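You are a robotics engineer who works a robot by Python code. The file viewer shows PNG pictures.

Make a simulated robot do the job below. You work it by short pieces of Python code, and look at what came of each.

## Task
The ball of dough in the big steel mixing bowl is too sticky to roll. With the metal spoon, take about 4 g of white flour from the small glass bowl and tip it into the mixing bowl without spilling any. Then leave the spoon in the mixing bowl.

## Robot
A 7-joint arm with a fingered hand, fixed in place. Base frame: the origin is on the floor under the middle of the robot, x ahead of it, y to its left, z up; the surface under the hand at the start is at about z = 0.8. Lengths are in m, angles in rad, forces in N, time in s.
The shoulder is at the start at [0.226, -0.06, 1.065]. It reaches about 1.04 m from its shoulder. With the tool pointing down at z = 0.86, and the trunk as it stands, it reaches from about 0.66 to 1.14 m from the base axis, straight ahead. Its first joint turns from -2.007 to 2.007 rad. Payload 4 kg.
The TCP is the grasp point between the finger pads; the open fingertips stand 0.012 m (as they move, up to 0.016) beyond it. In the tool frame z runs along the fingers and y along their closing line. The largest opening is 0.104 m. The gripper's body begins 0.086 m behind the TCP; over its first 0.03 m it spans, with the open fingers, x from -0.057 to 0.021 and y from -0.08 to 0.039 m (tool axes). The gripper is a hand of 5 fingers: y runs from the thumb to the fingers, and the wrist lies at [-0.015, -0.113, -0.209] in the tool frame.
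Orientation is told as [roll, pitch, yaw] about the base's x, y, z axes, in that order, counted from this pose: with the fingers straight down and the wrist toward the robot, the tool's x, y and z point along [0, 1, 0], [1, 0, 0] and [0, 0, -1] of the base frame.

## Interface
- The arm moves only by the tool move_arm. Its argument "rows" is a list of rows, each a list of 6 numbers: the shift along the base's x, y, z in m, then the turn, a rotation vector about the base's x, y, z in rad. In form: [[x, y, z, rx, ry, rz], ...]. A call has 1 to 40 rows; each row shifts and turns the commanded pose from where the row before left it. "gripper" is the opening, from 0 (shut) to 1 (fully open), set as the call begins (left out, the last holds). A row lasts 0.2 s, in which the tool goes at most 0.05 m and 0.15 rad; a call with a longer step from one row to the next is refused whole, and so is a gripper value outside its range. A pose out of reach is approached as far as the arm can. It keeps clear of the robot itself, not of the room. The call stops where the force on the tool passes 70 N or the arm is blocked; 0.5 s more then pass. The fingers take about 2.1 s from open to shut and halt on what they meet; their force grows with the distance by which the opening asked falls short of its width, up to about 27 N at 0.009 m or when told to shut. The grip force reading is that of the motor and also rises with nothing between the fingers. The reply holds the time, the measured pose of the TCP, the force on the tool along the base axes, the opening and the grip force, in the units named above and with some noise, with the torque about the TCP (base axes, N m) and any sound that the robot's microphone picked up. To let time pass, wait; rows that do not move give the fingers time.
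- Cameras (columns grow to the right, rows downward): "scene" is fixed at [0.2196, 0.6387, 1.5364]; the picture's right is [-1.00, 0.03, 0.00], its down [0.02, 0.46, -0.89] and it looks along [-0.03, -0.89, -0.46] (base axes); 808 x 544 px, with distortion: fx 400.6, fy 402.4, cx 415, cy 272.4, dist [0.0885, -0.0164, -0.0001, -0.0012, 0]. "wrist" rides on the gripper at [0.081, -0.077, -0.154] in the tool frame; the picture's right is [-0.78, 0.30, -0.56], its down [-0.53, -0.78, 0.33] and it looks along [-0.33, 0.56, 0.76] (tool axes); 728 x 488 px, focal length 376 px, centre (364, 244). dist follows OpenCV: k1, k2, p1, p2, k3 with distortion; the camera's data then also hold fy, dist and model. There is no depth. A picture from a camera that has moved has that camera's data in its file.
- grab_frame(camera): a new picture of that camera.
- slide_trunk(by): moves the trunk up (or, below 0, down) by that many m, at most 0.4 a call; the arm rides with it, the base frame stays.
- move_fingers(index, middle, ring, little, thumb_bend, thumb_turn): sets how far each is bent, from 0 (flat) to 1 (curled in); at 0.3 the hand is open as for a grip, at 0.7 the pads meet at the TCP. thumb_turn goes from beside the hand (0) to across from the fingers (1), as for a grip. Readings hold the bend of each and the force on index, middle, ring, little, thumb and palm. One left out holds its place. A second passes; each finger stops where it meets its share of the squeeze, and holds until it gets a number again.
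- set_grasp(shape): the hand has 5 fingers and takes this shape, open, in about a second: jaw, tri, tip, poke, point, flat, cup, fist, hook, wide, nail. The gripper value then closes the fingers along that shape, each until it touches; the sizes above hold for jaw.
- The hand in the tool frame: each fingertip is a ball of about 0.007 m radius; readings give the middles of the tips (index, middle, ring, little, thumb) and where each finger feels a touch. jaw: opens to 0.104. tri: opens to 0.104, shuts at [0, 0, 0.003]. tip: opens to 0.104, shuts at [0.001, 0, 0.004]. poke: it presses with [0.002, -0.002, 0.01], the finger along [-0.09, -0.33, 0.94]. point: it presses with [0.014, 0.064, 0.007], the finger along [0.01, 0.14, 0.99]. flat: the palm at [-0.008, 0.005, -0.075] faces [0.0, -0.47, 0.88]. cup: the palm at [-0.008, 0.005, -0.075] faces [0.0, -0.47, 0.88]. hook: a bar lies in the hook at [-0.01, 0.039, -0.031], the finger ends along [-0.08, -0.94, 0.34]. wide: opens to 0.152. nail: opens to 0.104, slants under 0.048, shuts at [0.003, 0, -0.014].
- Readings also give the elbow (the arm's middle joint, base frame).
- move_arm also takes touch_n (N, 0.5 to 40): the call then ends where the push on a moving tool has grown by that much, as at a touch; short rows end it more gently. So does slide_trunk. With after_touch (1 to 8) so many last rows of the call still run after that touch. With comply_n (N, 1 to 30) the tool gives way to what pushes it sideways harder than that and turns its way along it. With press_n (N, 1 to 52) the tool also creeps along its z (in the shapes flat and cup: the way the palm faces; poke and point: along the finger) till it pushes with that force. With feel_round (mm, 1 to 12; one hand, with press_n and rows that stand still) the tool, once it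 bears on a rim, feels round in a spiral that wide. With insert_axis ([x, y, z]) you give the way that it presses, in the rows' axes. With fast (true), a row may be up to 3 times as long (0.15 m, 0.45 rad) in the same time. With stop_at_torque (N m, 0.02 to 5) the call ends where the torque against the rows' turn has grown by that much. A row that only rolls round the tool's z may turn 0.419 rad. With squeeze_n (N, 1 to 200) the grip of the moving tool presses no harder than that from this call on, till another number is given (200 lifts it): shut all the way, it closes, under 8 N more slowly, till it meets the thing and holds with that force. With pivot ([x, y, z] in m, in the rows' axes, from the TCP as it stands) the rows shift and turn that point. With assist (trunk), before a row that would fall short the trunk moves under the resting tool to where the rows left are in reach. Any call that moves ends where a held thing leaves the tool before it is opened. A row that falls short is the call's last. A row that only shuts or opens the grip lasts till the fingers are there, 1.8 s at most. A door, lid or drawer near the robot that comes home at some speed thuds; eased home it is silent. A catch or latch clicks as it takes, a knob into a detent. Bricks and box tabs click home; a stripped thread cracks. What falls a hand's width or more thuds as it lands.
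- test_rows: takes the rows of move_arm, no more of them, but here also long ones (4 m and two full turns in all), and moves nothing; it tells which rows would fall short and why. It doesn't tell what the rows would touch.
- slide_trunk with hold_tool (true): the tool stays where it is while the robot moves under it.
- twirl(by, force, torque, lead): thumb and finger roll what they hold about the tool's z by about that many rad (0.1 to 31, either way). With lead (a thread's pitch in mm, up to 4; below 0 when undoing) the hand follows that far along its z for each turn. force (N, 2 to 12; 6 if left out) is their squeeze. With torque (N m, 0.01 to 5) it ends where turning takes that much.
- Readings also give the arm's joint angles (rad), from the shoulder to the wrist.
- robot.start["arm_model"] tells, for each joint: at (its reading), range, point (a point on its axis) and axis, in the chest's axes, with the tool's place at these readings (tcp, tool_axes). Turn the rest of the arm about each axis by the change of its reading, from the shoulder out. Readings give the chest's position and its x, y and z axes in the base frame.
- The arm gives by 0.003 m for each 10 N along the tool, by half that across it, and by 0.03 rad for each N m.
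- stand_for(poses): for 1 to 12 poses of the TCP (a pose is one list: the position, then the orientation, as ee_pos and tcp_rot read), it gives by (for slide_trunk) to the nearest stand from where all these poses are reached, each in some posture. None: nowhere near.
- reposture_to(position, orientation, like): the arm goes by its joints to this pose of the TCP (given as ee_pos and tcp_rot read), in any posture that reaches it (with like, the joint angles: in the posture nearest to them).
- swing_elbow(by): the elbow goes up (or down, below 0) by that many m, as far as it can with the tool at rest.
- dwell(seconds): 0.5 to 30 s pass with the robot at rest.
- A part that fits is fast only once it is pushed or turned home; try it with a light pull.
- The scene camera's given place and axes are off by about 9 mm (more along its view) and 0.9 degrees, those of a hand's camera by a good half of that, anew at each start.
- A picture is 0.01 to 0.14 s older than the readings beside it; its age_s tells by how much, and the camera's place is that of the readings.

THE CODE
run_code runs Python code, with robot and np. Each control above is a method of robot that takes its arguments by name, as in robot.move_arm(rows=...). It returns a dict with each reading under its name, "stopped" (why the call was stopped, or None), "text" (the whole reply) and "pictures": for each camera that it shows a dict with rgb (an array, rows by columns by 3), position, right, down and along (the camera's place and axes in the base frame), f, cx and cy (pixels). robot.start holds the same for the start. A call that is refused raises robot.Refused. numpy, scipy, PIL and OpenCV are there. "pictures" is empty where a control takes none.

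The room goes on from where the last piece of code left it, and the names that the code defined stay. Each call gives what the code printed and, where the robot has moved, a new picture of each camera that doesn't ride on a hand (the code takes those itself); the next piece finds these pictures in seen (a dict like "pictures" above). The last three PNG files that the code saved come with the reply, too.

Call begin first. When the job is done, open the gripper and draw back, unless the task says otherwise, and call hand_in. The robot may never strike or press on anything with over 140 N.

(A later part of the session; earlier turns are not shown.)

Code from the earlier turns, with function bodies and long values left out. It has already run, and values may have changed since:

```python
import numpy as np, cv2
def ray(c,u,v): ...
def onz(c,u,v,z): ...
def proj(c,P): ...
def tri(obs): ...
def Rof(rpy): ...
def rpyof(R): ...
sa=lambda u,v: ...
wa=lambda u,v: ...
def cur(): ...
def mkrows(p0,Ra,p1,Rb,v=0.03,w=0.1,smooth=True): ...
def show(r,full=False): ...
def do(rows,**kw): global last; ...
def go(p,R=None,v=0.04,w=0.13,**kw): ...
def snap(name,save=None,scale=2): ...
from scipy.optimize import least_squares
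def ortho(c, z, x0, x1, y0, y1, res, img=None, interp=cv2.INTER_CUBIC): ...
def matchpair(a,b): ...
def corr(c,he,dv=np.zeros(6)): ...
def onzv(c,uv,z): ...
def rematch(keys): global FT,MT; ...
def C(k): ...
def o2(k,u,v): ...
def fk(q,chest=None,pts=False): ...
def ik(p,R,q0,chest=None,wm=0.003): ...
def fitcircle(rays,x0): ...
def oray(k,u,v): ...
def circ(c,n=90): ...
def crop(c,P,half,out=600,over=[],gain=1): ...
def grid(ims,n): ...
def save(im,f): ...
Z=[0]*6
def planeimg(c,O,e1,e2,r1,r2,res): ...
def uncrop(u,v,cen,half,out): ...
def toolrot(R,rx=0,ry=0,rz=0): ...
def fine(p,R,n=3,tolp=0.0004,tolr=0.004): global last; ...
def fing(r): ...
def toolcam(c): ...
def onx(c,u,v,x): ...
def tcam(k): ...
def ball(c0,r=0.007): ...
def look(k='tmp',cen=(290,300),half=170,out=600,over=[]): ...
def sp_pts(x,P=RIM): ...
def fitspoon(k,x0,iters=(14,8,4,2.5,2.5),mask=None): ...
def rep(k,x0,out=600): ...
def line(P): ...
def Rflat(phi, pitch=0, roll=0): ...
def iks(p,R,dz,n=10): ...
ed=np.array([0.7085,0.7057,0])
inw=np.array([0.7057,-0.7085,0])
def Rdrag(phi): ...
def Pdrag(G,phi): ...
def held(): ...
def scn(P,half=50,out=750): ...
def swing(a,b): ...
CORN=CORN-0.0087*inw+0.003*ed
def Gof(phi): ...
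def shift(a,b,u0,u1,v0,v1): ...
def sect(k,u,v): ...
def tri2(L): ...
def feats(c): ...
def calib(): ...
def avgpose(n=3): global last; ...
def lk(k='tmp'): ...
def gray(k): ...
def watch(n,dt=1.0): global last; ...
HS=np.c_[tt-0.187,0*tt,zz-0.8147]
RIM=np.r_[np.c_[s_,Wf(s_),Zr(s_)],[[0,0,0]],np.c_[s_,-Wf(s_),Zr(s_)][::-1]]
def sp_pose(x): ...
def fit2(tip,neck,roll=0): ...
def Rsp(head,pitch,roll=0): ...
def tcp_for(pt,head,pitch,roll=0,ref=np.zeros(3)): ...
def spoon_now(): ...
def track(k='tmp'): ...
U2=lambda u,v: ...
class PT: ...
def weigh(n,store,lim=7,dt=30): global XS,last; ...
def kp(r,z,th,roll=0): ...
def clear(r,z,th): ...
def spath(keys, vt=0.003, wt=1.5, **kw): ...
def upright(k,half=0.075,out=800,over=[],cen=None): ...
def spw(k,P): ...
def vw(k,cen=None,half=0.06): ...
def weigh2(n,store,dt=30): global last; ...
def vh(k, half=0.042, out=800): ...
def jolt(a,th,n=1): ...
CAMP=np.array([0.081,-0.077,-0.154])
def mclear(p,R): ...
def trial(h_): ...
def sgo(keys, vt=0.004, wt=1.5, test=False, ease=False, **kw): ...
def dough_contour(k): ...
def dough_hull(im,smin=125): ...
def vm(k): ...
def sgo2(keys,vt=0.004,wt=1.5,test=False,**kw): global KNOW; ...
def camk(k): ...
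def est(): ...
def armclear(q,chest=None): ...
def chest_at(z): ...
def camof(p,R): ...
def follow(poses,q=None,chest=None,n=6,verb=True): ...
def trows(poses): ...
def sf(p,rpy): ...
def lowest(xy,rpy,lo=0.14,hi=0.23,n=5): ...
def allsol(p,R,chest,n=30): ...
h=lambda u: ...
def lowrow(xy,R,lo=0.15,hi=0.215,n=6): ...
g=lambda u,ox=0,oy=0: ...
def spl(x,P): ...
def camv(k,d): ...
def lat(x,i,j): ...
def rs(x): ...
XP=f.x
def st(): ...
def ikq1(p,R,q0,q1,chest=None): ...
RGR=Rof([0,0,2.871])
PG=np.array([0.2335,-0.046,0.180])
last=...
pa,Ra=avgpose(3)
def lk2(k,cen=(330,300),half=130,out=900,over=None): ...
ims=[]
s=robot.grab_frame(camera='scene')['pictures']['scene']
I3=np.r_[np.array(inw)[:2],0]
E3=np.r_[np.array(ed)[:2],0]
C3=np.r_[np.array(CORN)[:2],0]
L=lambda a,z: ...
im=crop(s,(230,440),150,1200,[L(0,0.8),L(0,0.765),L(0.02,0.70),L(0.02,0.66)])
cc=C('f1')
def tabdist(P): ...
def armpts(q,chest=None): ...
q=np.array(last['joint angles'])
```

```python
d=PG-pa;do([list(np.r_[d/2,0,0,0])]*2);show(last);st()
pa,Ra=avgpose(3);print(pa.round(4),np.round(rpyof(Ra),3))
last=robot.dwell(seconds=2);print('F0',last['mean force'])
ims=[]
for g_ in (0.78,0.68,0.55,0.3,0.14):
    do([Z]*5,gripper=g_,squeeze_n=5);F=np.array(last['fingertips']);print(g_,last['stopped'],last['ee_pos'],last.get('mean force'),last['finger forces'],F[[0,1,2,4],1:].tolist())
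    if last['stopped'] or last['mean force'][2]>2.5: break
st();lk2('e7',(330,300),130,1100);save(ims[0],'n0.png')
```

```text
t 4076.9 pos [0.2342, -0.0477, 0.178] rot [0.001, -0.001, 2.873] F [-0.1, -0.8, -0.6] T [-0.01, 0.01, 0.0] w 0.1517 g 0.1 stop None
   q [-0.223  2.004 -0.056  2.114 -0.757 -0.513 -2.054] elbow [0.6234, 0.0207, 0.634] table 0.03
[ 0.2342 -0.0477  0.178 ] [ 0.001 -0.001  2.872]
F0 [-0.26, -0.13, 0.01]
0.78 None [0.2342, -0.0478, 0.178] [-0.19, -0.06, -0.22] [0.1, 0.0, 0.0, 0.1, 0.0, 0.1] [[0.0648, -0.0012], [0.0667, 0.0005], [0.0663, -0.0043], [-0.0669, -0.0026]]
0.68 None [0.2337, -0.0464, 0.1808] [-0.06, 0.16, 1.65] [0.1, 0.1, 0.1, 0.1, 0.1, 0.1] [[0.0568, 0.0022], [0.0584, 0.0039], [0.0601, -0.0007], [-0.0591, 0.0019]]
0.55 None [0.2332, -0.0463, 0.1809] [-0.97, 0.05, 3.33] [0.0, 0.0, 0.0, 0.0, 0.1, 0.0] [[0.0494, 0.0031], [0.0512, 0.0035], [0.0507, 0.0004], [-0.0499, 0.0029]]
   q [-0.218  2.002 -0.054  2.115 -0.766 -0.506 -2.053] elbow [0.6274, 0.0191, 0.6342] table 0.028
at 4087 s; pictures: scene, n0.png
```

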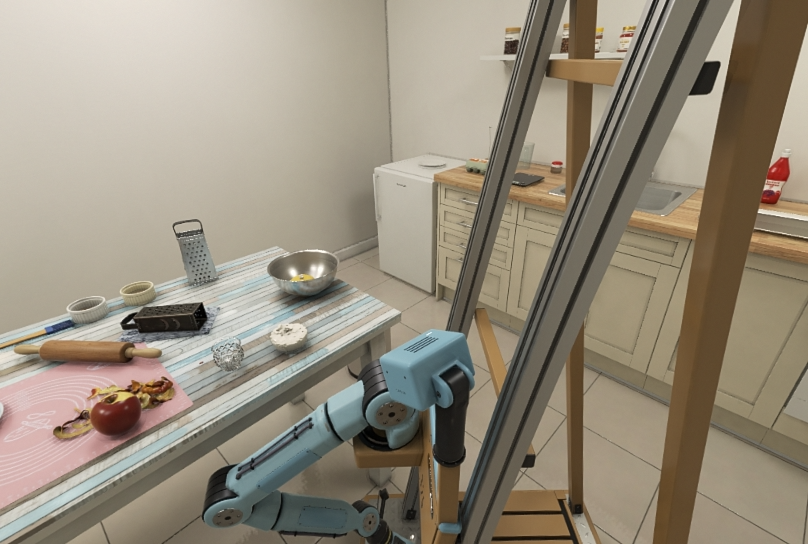

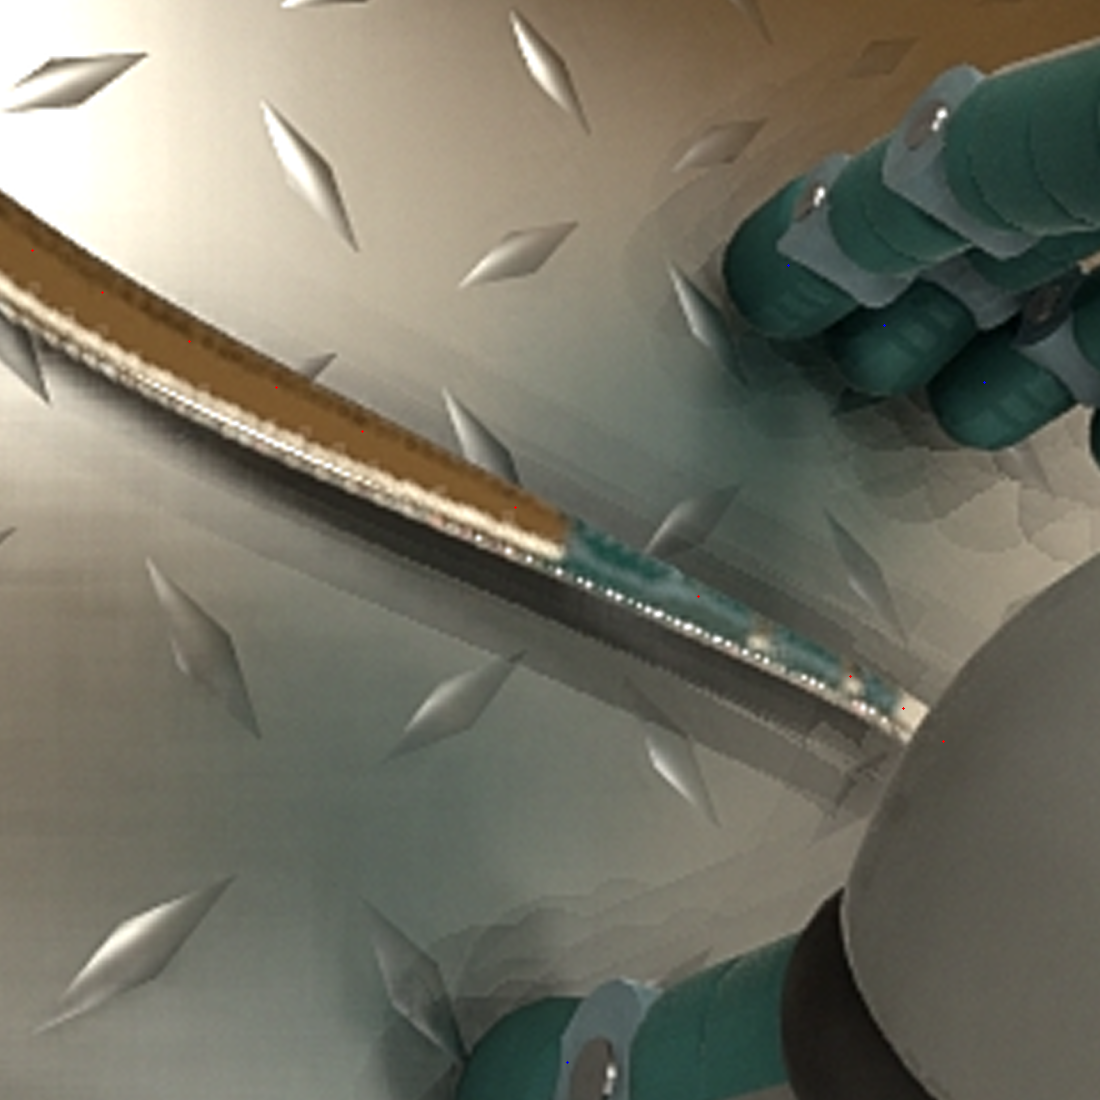

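```python
ims=[]
for g_ in (0.35,0.2,0.11):
    do([Z]*5,gripper=g_,squeeze_n=5);F=np.array(last['fingertips']);print(g_,last['stopped'],last['ee_pos'],last.get('mean force'),last['finger forces'],F[[0,1,2,4],1:].tolist())
    if last['stopped'] or last['mean force'][2]>6: break
st();lk2('e8',(350,310),90,1000);save(ims[0],'n0.png')
```

```text
0.35 None [0.2336, -0.0462, 0.1813] [-0.76, 0.45, 4.44] [0.0, 0.1, 0.1, 0.0, 0.1, 0.0] [[0.0336, 0.0047], [0.0336, 0.0044], [0.0351, -0.0003], [-0.0354, 0.0031]]
0.2 None [0.2349, -0.047, 0.1811] [-0.87, 0.43, 5.37] [0.0, 0.1, 0.0, 0.1, 0.0, 0.1] [[0.0209, 0.0041], [0.0215, 0.005], [0.022, -0.0001], [-0.0221, 0.0034]]
0.11 None [0.2346, -0.047, 0.1807] [0.23, -0.12, 5.43] [0.1, 0.0, 0.0, 0.1, 0.1, 0.1] [[0.0156, 0.004], [0.0151, 0.0042], [0.0177, 0.0004], [-0.0153, 0.003]]
   q [-0.227  2.002 -0.054  2.119 -0.756 -0.517 -2.054] elbow [0.6267, 0.0208, 0.632] table 0.03
at 4094 s; pictures: scene, n0.png
```

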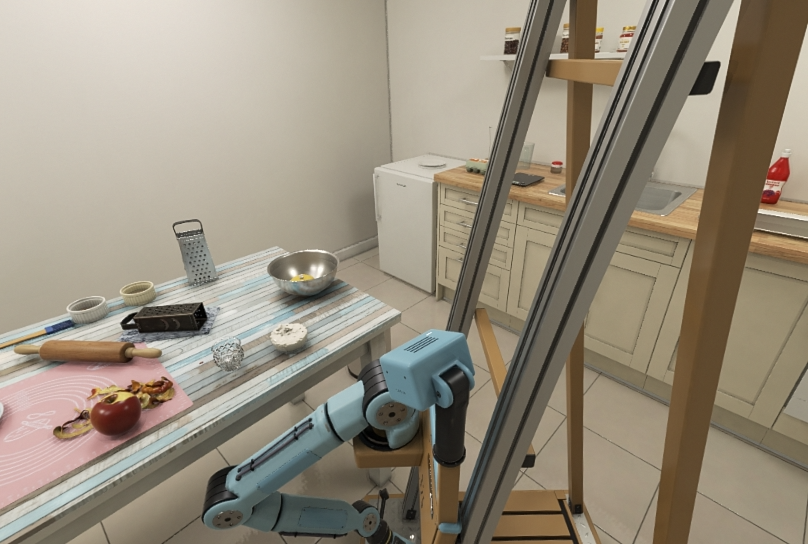

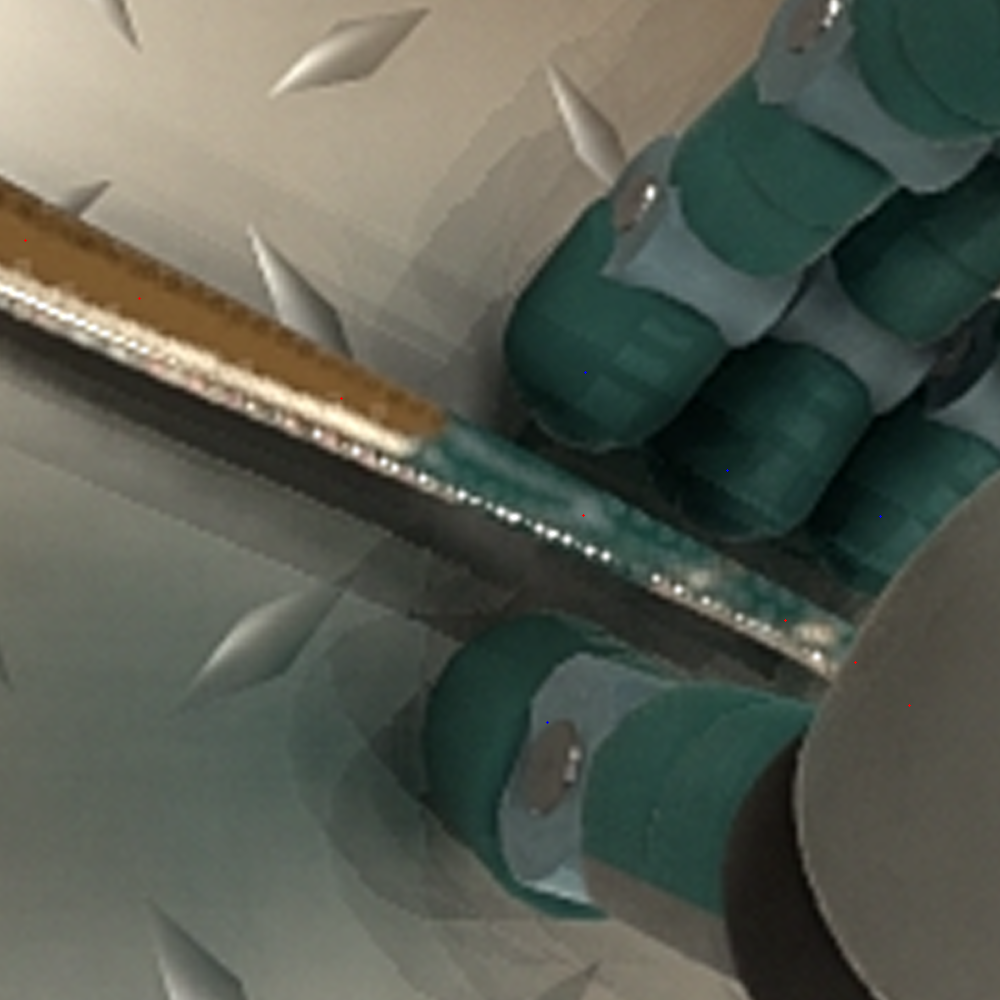

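```python
ims=[]
def rep(): print(last['time'],last['stopped'],last['ee_pos'],last.get('mean force'),'w',last['grip_width'],last['finger forces'],np.array(last['fingertips'])[[0,1,2,4]].tolist(),last.get('touch'))
do([Z]*5,gripper=0.05,squeeze_n=5);rep();lk2('e9',(330,300),130,800)
do([Z]*7,gripper=0.0,squeeze_n=5);rep();lk2('e10',(330,300),130,800)
save(grid(ims,2),'n0.png');snap('tmp',save='w.png')
```

```text
4096.2 None [0.2355, -0.047, 0.1794] [-0.04, -0.16, 4.79] w 0.0074 [0.0, 0.0, 0.4, 0.1, 0.1, 0.0] [[0.006, 0.0082, 0.0028], [-0.0109, 0.0091, 0.0028], [-0.0277, 0.0062, 0.0013], [0.0, -0.0079, 0.0023]] [[0.01, 0.0085, 0.0085], None, [-0.029, 0.0004, -0.0029], None, [0.0032, -0.008, 0.0065]]
4098.0 None [0.2338, -0.0474, 0.1817] [-1.13, 0.41, 4.07] w 0.0024 [0.0, 0.0, 0.4, 0.1, 1.4, 0.0] [[0.0046, 0.0065, 0.0036], [-0.0108, 0.0061, 0.0034], [-0.0284, 0.0047, -0.0002], [0.0001, -0.0062, 0.002]] [[0.0094, 0.0069, 0.0088], None, [-0.0281, 0.0001, -0.0043], None, [0.0013, -0.0018, -0.0037]]
at 4098 s; pictures: scene, n0.png, w.png
```

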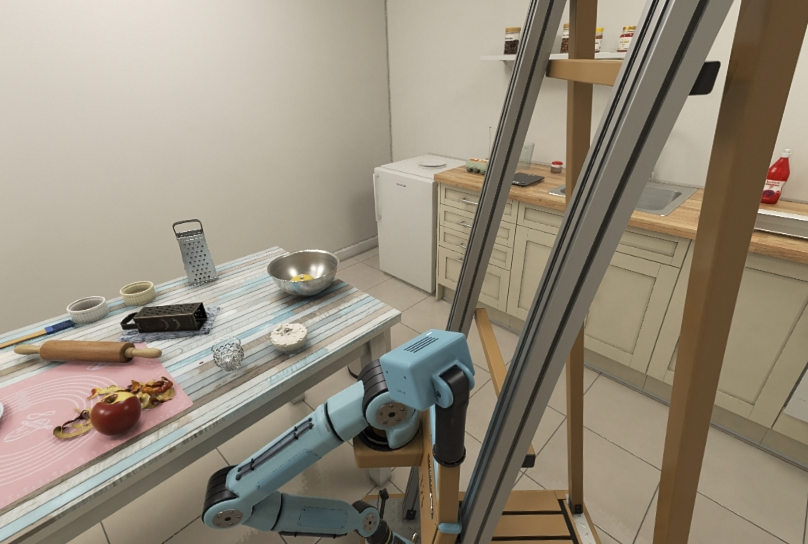

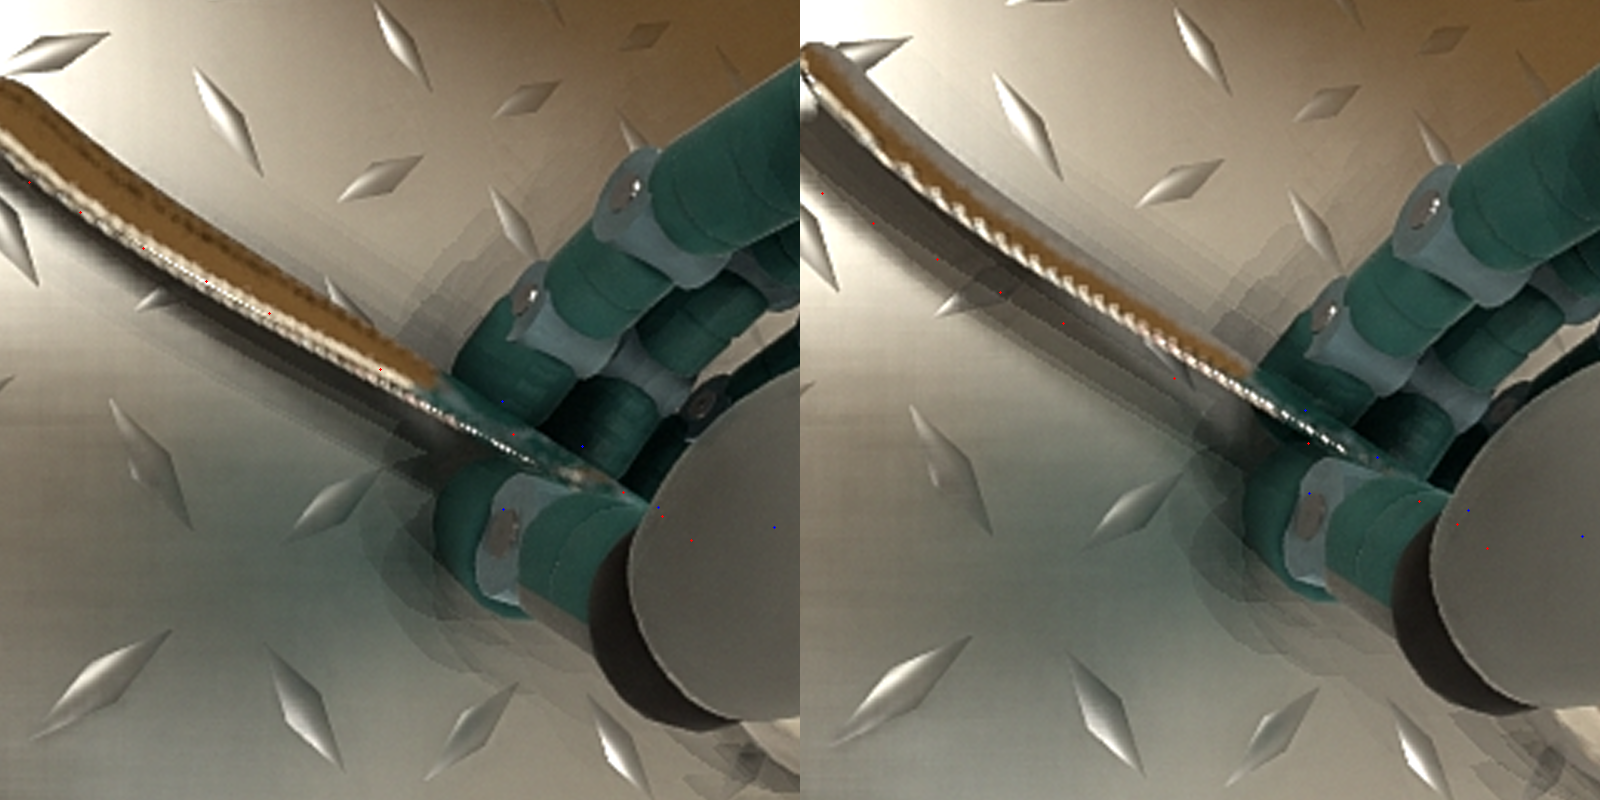

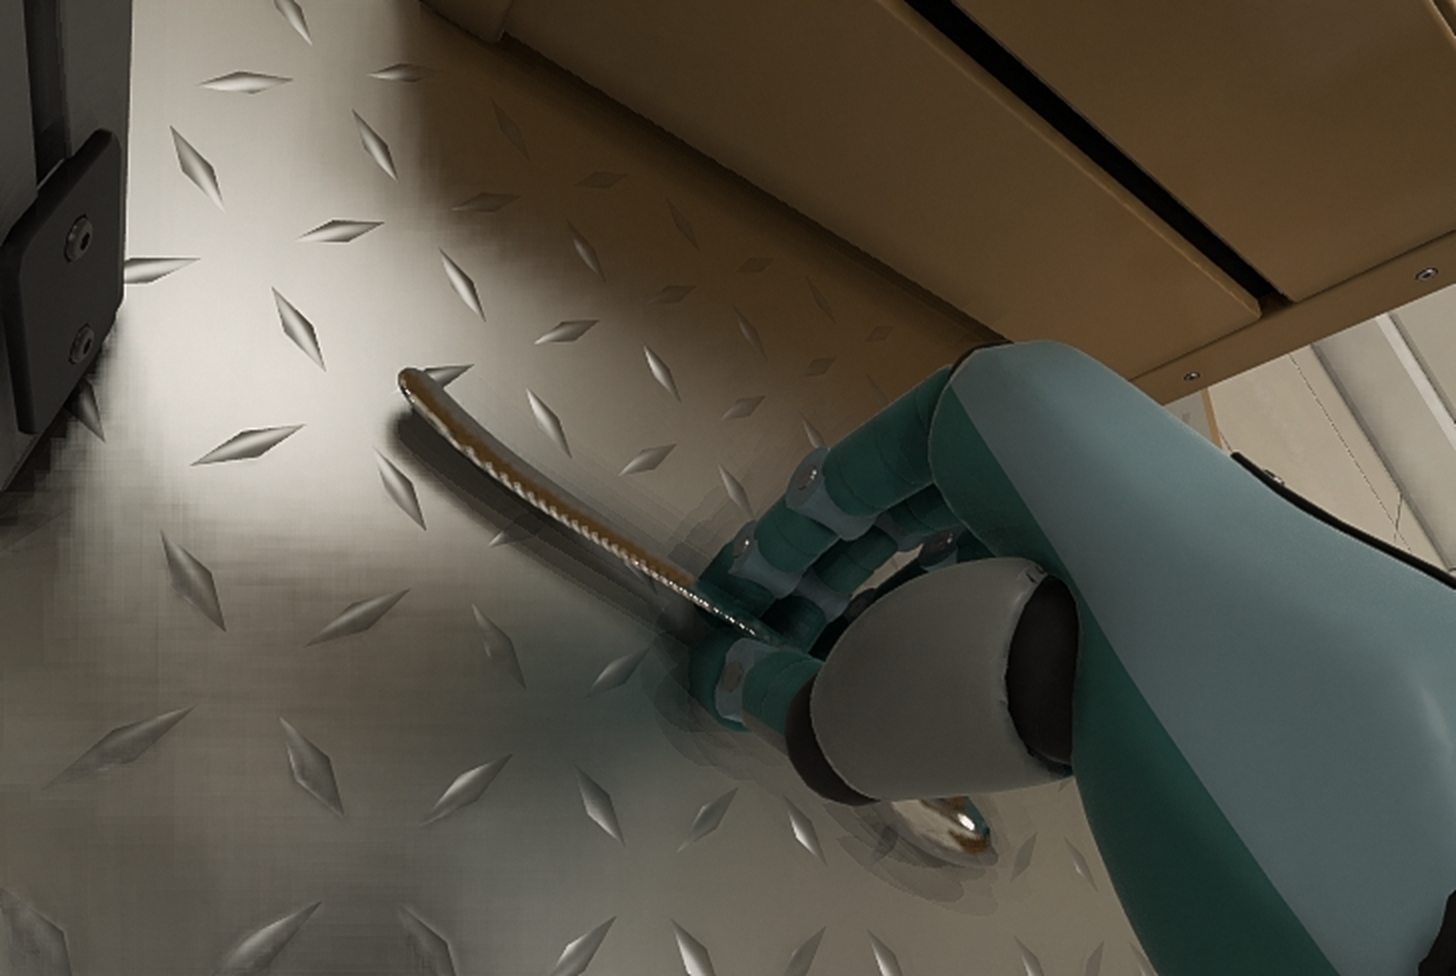

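```python
ims=[]
do([Z]*4);rep()
do([[0.001,0.006,0.012,0,0,0]]+[Z]*4);rep();st();lk2('e11',(350,310),170,800,[])
do([Z]*8);rep();lk2('e12',(350,310),170,800,[])
save(grid(ims,2),'n0.png')
```

```text
4098.8 None [0.2339, -0.0473, 0.1815] [-1.38, 0.16, 3.99] w 0.0027 [0.1, 0.1, 0.4, 0.0, 1.5, 0.0] [[0.0055, 0.0075, 0.0023], [-0.0108, 0.0061, 0.0034], [-0.0277, 0.0038, 0.0006], [0.0001, -0.0062, 0.002]] [[0.0081, 0.0073, 0.0086], None, [-0.0274, -0.0002, -0.0056], None, [0.0009, -0.001, -0.0042]]
4099.9 None [0.2355, -0.0397, 0.1912] [0.25, -0.01, 0.03] w 0.0027 [0.1, 0.0, 0.1, 0.0, 0.0, 0.0] [[0.0055, 0.0075, 0.0023], [-0.0108, 0.0061, 0.0034], [-0.0277, 0.0038, 0.0006], [-0.0004, -0.0051, 0.001]] None
   q [-0.246  1.981 -0.044  2.149 -0.738 -0.527 -2.058] elbow [0.6282, 0.0303, 0.6416] table 0.027
4101.6 None [0.2355, -0.0397, 0.1911] [-0.14, -0.02, -0.39] w 0.0027 [0.1, 0.0, 0.1, 0.0, 0.0, 0.0] [[0.0055, 0.0075, 0.0023], [-0.0108, 0.0061, 0.0034], [-0.0277, 0.0038, 0.0006], [-0.0004, -0.0051, 0.001]] None
at 4102 s; pictures: scene, n0.png
```

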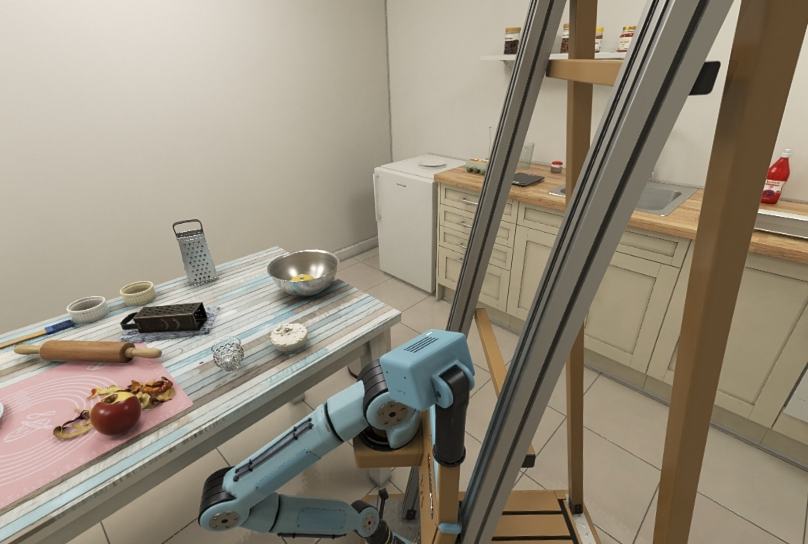

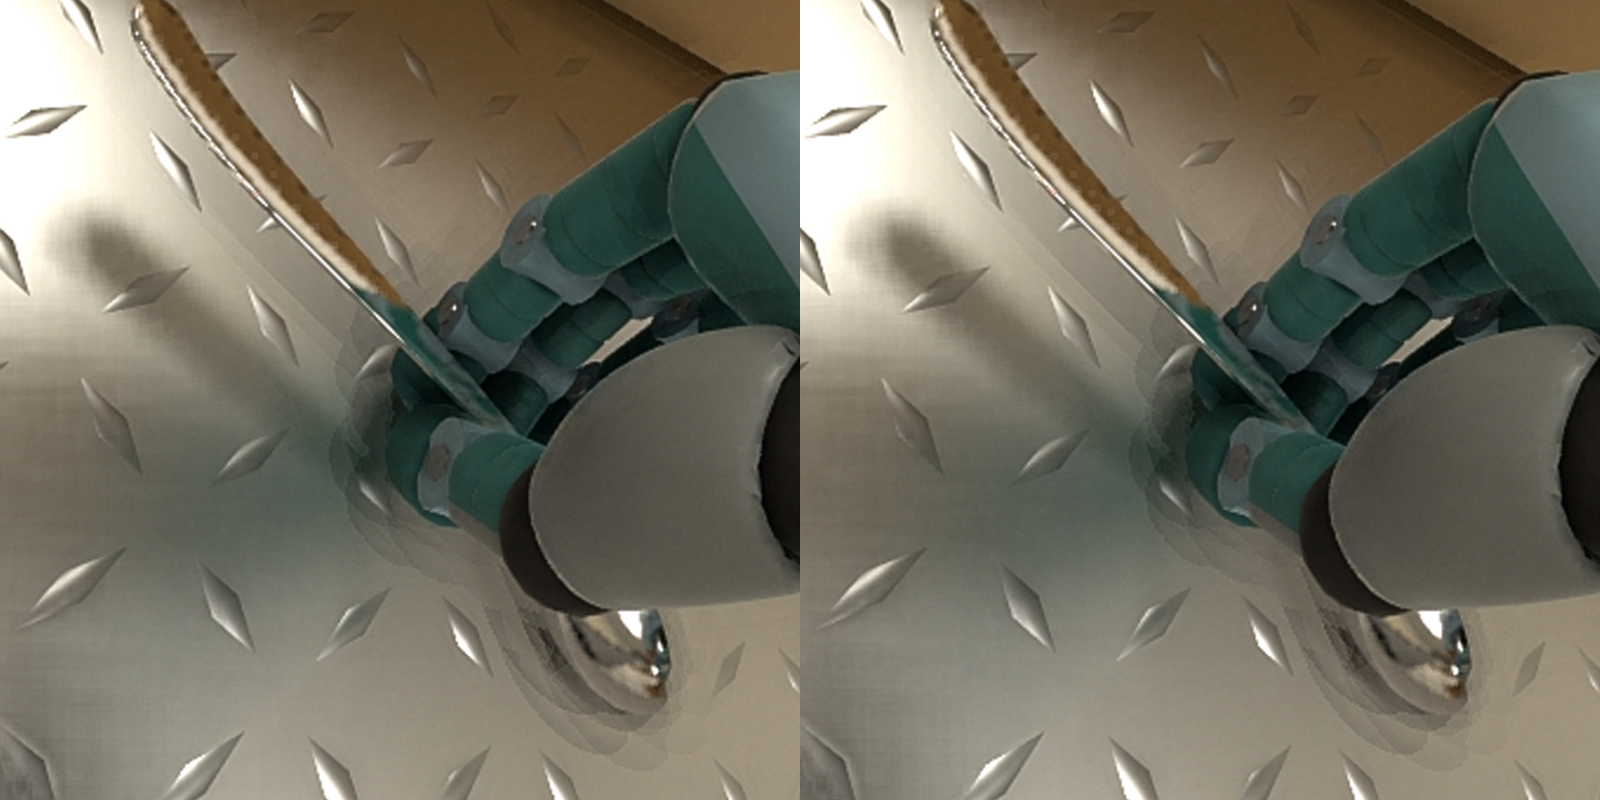

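```python
snap('e13');c=dict(C('e13'));c['rgb']=np.clip(c['rgb']*1.5,0,255).astype(np.uint8)
save(crop(c,(364,300),180,1440),'n0.png')
print(last['bend'],last['fingertips'])
```

```text
[0.7, 0.71, 0.71, 0.71, 0.72, 1.0] [[0.0055, 0.0075, 0.0023], [-0.0108, 0.0061, 0.0034], [-0.0277, 0.0038, 0.0006], [-0.043, 0.0055, -0.0121], [-0.0004, -0.0051, 0.001]]
at 4102 s; pictures: n0.png
```

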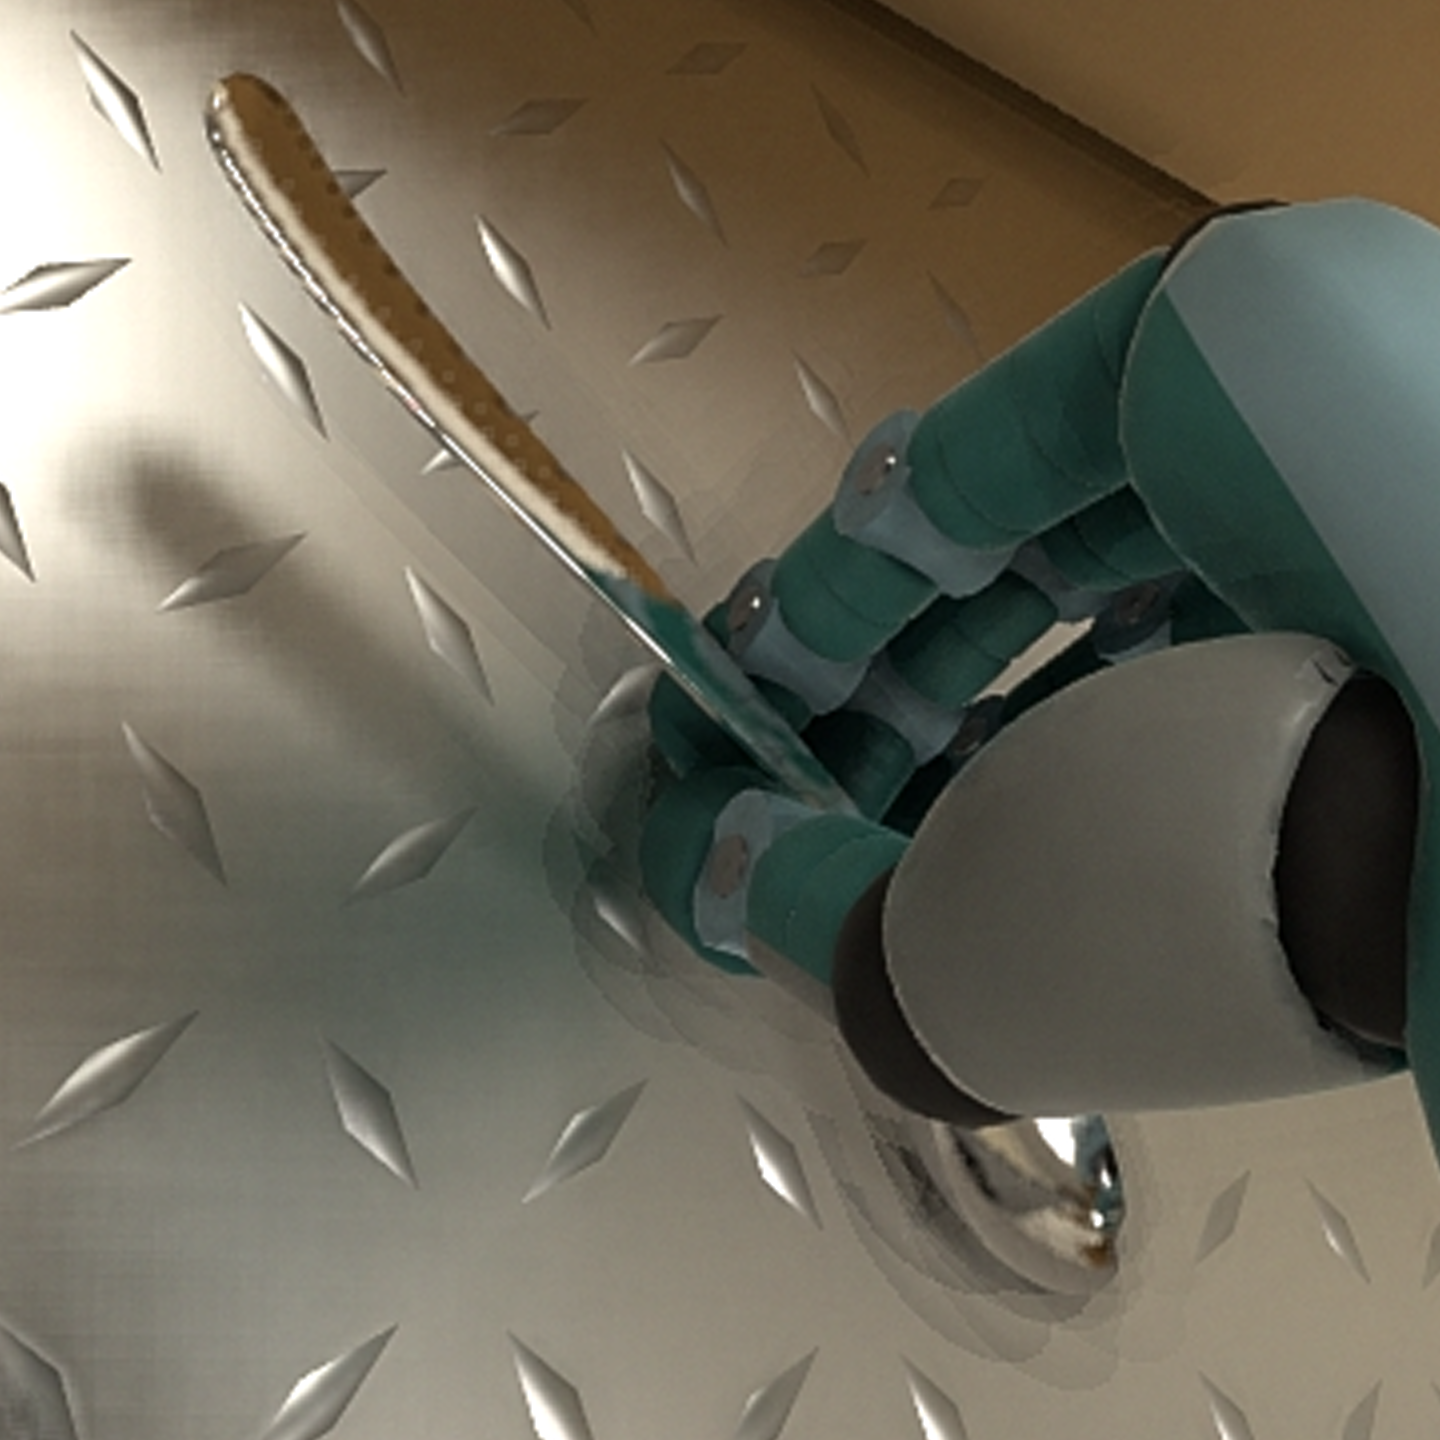

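```python
def o3(u,cen,half,out): s_=out/(2*half);return np.array([cen[0]+(u[0]-out/2)/s_,cen[1]+(u[1]-out/2)/s_])
f13=lambda u:o3(u,(364,300),180,1440)
HD_=np.concatenate([np.linspace(HS[i],HS[i+1],40) for i in range(len(HS)-2)])
def spl6(x,P): return P@Rsp(x[3],x[4],x[5]).T+x[:3]
def fitfree(c,end,tip,mids,x0,pri=None):
    def rs(x):
        U=proj(c,spl6(x,HD_));r=[U[0]-end]
        if tip is not None: r.append(proj(c,spl6(x,HS[[-1]]))[0]-tip)
        r.append([np.min(np.linalg.norm(U-m,axis=1)) for m in mids]);r.append([x[5]/15])
        if pri is not None: r.append(pri(x))
        return np.concatenate(r)
    f=least_squares(rs,x0,x_scale=[0.001]*3+[1,1,1]);return f.x,f.fun
p,R=cur()
def pri(x):
    T=(spl6(x,HD_)-p)@R;i=np.abs(T[:,0]+0.005).argmin();return [(T[i,1]-0.0005)/0.001,(T[i,2]+0.006)/0.002]
x,fu=fitfree(C('e13'),f13((228,76)),f13((1110,1280)),[f13(u) for u in [(300,215),(440,400),(610,570),(740,720),(830,800)]],np.r_[XP[:3],70,15,0],pri)
print(x.round(4),fu.round(1));print(np.c_[HS[:,0],spl6(x,HS),(spl6(x,HS)-p)@R].round(4))
save(crop(c,(364,300),180,1100,[spl6(x,HS),spl6(x,RIM)]),'n0.png')
```

```text
[  0.2855   0.033    0.1783  52.791   15.1864 -25.5812] [-1.1  0.8 -0.   0.1  0.5  1.6  0.8  2.   1.9 -1.7  0.1 -0. ]
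[[-0.187   0.1813 -0.1218  0.2059  0.0936  0.0303 -0.0148]
 [-0.175   0.1884 -0.1128  0.2024  0.083   0.0259 -0.0113]
 [-0.167   0.1929 -0.1063  0.2009  0.0756  0.0233 -0.0099]
 [-0.157   0.1984 -0.098   0.1996  0.066   0.0202 -0.0085]
 [-0.147   0.2038 -0.0893  0.1989  0.0562  0.0173 -0.0078]
 [-0.137   0.2091 -0.0805  0.1984  0.0463  0.0145 -0.0074]
 [-0.119   0.2187 -0.0644  0.198   0.0283  0.0096 -0.0069]
 [-0.097   0.2302 -0.0446  0.1979  0.0061  0.0038 -0.0068]
 [-0.077   0.241  -0.0272  0.1965 -0.0135 -0.0019 -0.0054]
 [-0.069   0.2455 -0.0207  0.1951 -0.021  -0.0045 -0.004 ]
 [-0.061   0.2504 -0.015   0.1921 -0.0277 -0.0077 -0.001 ]
 [ 0.      0.2855  0.033   0.1783 -0.0834 -0.0287  0.0129]]
at 4102 s; pictures: n0.png
```

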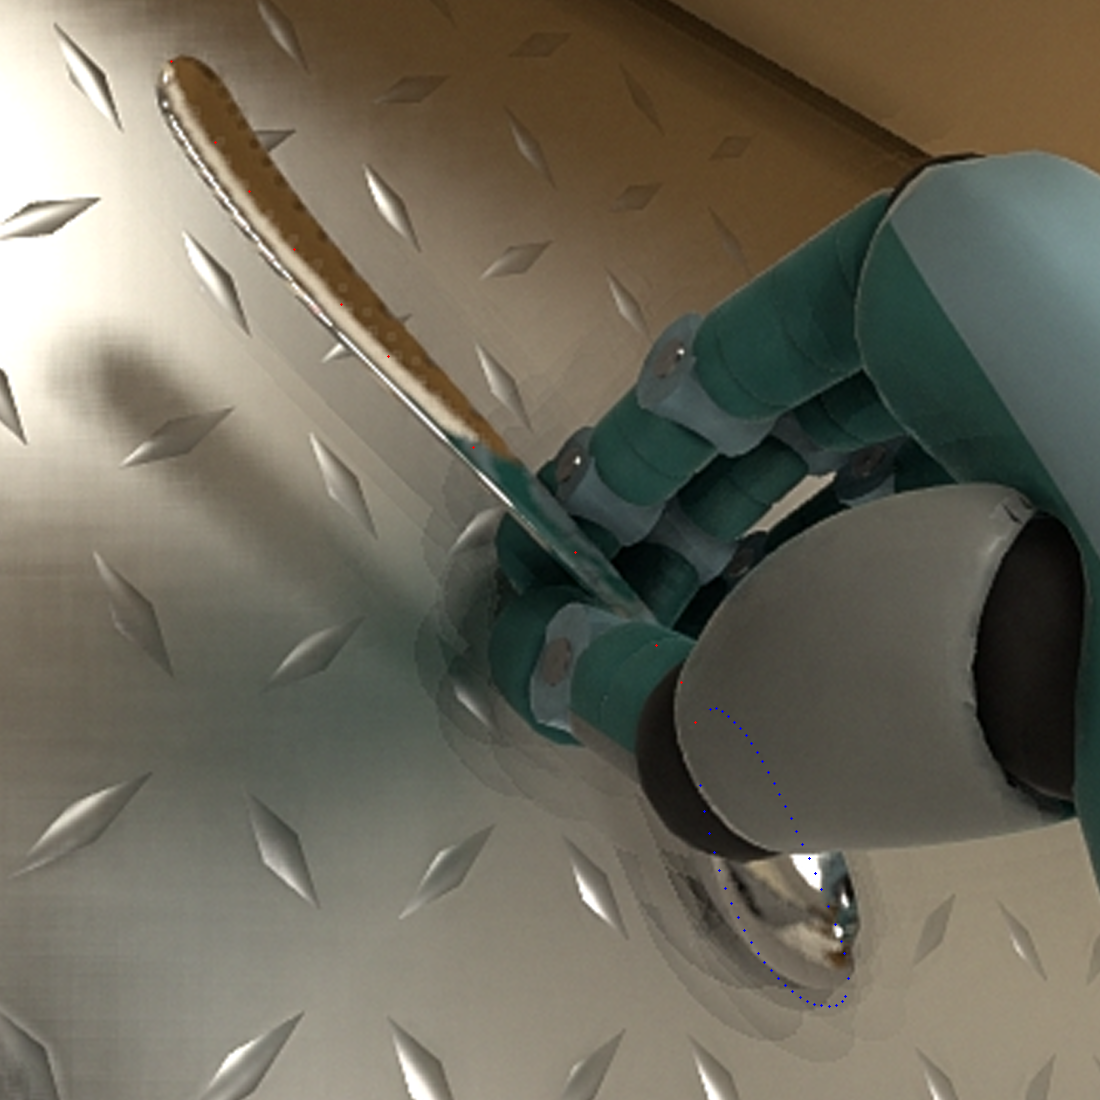

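```python
do([[0,0,-0.004,0,0,0]]+[Z]*2);show(last)
for g_ in (0.03,0.06,0.12,0.3):
    do([Z]*4,gripper=g_)
rep()
do([[0.012,0.02,0.018,0,0,0]]*2+[Z]);show(last);st()
snap('e14',save='w.png')
p,R=cur();q=np.array(last['joint angles'])
qT,e=ikq1(p+[0,0,0.01],RGR,q,-0.8);print(qT.round(3),e)
try:
    last=robot.reposture_to(position=[float(x) for x in p+[0,0,0.01]],orientation=[0,0,2.871],like=[float(x) for x in qT]);show(last);st()
except robot.Refused as e: print(e)
```

```text
t 4102.9 pos [0.2381, -0.041, 0.1884] rot [-0.001, 0.0, 2.871] F [-0.5, 0.5, -0.1] T [0.01, -0.03, 0.0] w 0.0002 g 5.2 stop None
4108.6 None [0.2381, -0.041, 0.1885] [-0.09, -0.05, 0.04] w 0.0445 [0.0, 0.0, 0.0, 0.2, 0.0, 0.0] [[0.0063, 0.0299, 0.0037], [-0.0108, 0.0303, 0.0041], [-0.0282, 0.0303, 0.0], [0.0, -0.0302, 0.0031]] None
t 4109.6 pos [0.2603, -0.0016, 0.2238] rot [0.001, 0.0, 2.871] F [-0.8, -0.1, 0.1] T [0.04, 0.01, -0.02] w 0.0445 g 0.0 stop None
   q [-0.281  1.861  0.031  2.22  -0.689 -0.468 -2.04 ] elbow [0.6447, 0.052, 0.6873] table 0.006
[-0.8    1.869 -0.136  2.245 -0.96  -0.895 -1.45 ] 4.160682811484822e-10
t 4111.5 pos [0.2609, -0.0012, 0.2334] rot [0.002, 0.004, 2.87] F [0.6, 0.1, 0.6] T [-0.02, 0.05, 0.02] w 0.0445 g 0.1 stop None
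   q [-0.784  1.866 -0.126  2.25  -0.942 -0.876 -1.471] elbow [0.5505, 0.2147, 0.6848] table 0.188
at 4112 s; pictures: scene, w.png
```

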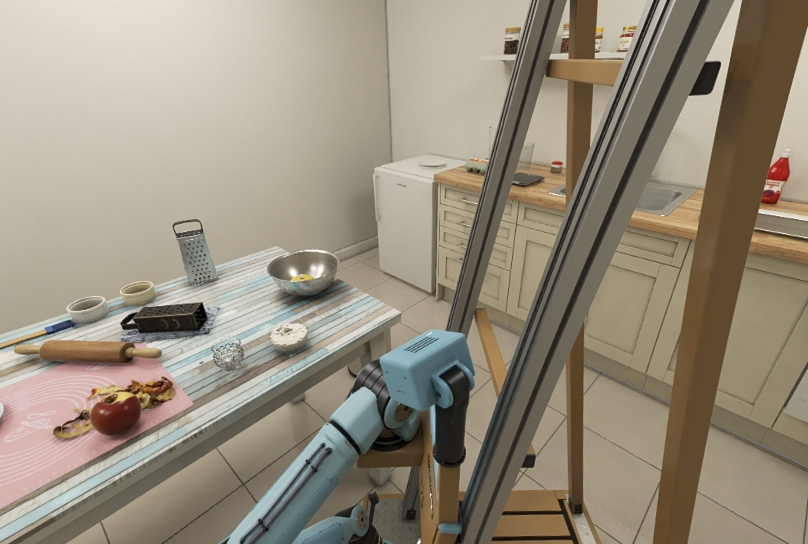

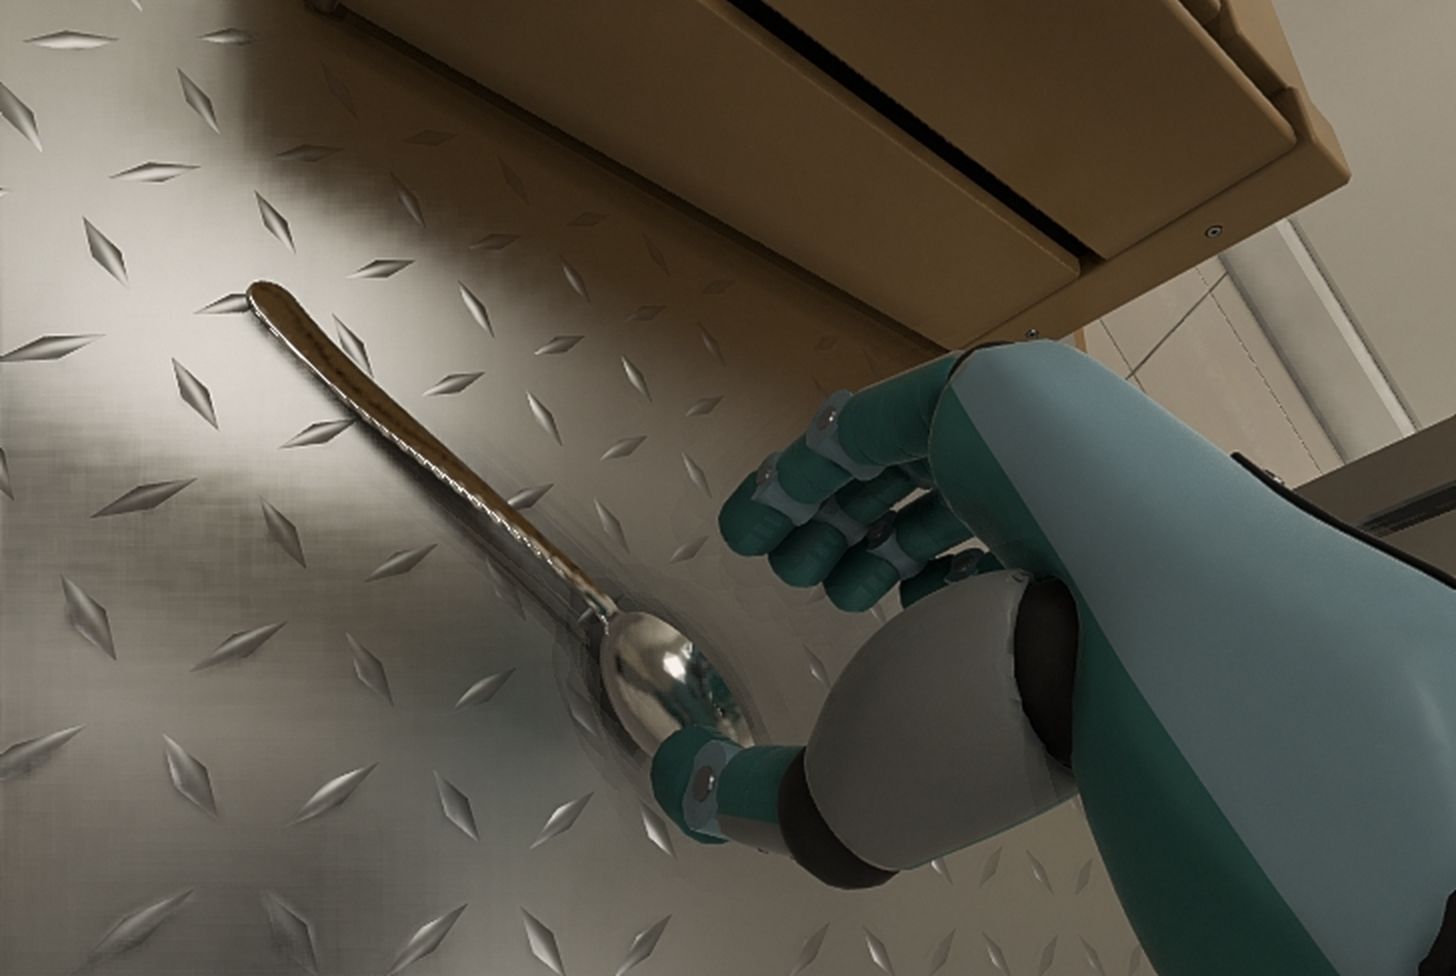

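```python
ims=[]
def hp(tag):
    snap('tmp');im=crop(tcam('tmp'),(430,300),130,480,[]);im=np.clip(im*1.6,0,255).astype(np.uint8);cv2.putText(im,tag,(8,28),cv2.FONT_HERSHEY_SIMPLEX,0.9,(255,0,0),2);ims.append(im)
    print(tag,last['bend'],np.array(last['fingertips']).tolist(),last['finger forces'])
for b in (0.7,0.76,0.82,0.88,0.94,1.0):
    last=robot.move_fingers(index=b,middle=b,ring=b,little=b,thumb_bend=0.5);hp('f%.2f'%b)
last=robot.move_fingers(index=0.5,middle=0.5,ring=0.5,little=0.5)
for b in (0.7,0.78,0.86,1.0):
    last=robot.move_fingers(thumb_bend=b);hp('t%.2f'%b)
last=robot.set_grasp(shape='hook');hp('hook')
do([Z]*10,gripper=0,squeeze_n=10);hp('hook shut')
last=robot.set_grasp(shape='wide')
save(grid(ims,4),'n0.png')
```

```text
f0.70 [0.57, 0.57, 0.56, 0.59, 0.53, 1.0] [[0.0068, 0.0242, 0.0038], [-0.0121, 0.024, 0.0025], [-0.0299, 0.0234, 0.0015], [-0.0434, 0.0229, -0.0115], [-0.0008, -0.0341, 0.003]] [0.0, 0.0, 0.0, 0.1, 0.0, 0.0]
f0.76 [0.72, 0.71, 0.7, 0.71, 0.55, 1.0] [[0.0066, 0.0071, -0.0002], [-0.0111, 0.0093, -0.002], [-0.0268, 0.0075, -0.0024], [-0.043, 0.0104, -0.0132], [0.0, -0.0344, 0.0027]] [0.0, 0.0, 0.1, 0.1, 0.0, 0.0]
f0.82 [0.77, 0.77, 0.76, 0.76, 0.58, 1.0] [[0.0048, -0.0063, -0.0087], [-0.0094, -0.0038, -0.0102], [-0.0261, -0.0059, -0.0111], [-0.0372, -0.0029, -0.0193], [-0.0009, -0.0322, 0.0021]] [0.1, 0.0, 0.0, 0.0, 0.0, 0.0]
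f0.88 [0.81, 0.83, 0.81, 0.8, 0.58, 1.0] [[0.0049, -0.0143, -0.0174], [-0.0086, -0.0145, -0.022], [-0.025, -0.0169, -0.0204], [-0.0364, -0.0106, -0.0257], [-0.0009, -0.0322, 0.0021]] [0.0, 0.0, 0.0, 0.0, 0.1, 0.0]
f0.94 [0.84, 0.86, 0.84, 0.84, 0.4, 1.0] [[0.0053, -0.0167, -0.0229], [-0.0085, -0.0179, -0.0306], [-0.0226, -0.0214, -0.0264], [-0.0329, -0.0165, -0.0338], [0.0031, -0.0397, 0.004]] [0.0, 0.0, 0.1, 0.0, 0.0, 0.0]
f1.00 [0.86, 0.9, 0.87, 0.88, 0.4, 1.0] [[0.004, -0.0181, -0.0272], [-0.0086, -0.0201, -0.0379], [-0.0233, -0.0242, -0.0333], [-0.0313, -0.0199, -0.0424], [0.0032, -0.0412, 0.0031]] [0.0, 0.1, 0.1, 0.1, 0.0, 0.0]
t0.70 [0.75, 0.78, 0.76, 0.79, 0.69, 1.0] [[0.0058, 0.0033, -0.0068], [-0.0095, -0.006, -0.0131], [-0.026, -0.0048, -0.011], [-0.0348, -0.0057, -0.0265], [0.0009, -0.0211, 0.005]] [0.1, 0.1, 0.0, 0.1, 0.1, 0.1]
t0.78 [0.68, 0.72, 0.7, 0.73, 0.75, 1.0] [[0.006, 0.0172, -0.0016], [-0.0099, 0.0078, -0.0039], [-0.0258, 0.0094, -0.0025], [-0.0373, 0.0053, -0.0183], [0.0057, 0.0041, -0.0019]] [0.1, 0.0, 0.0, 0.0, 0.0, 0.0]
t0.86 [0.55, 0.59, 0.61, 0.64, 0.85, 1.0] [[0.0061, 0.0276, 0.0019], [-0.0109, 0.0213, 0.0032], [-0.027, 0.0202, 0.0003], [-0.0391, 0.0192, -0.0144], [0.0067, 0.0185, -0.0099]] [0.0, 0.0, 0.1, 0.0, 0.1, 0.0]
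t1.00 [0.49, 0.5, 0.52, 0.58, 1.0, 0.89] [[0.0062, 0.0341, 0.0029], [-0.0109, 0.0325, 0.004], [-0.0271, 0.0306, -0.0004], [-0.0409, 0.0263, -0.0139], [0.0039, 0.0304, -0.0233]] [0.0, 0.0, 0.1, 0.0, 0.1, 0.0]
hook [0.58, 0.5, 0.53, 0.62, 0.74, 0.15] [[0.008, 0.0344, -0.0177], [-0.0102, 0.0392, -0.009], [-0.0291, 0.036, -0.0134], [-0.0476, 0.0255, -0.0283], [0.0494, 0.0487, -0.0426]] [0.1, 0.0, 0.0, 0.0, 0.0, 0.0]
hook shut [0.97, 0.95, 0.94, 0.93, 0.81, 0.13] [[0.0079, 0.0027, -0.0551], [-0.0103, 0.0034, -0.052], [-0.0274, -0.0014, -0.0562], [-0.0443, -0.0017, -0.0593], [0.0388, 0.0528, -0.0428]] [0.0, 0.0, 0.1, 0.1, 0.0, 0.0]
at 4135 s; pictures: scene, n0.png
```

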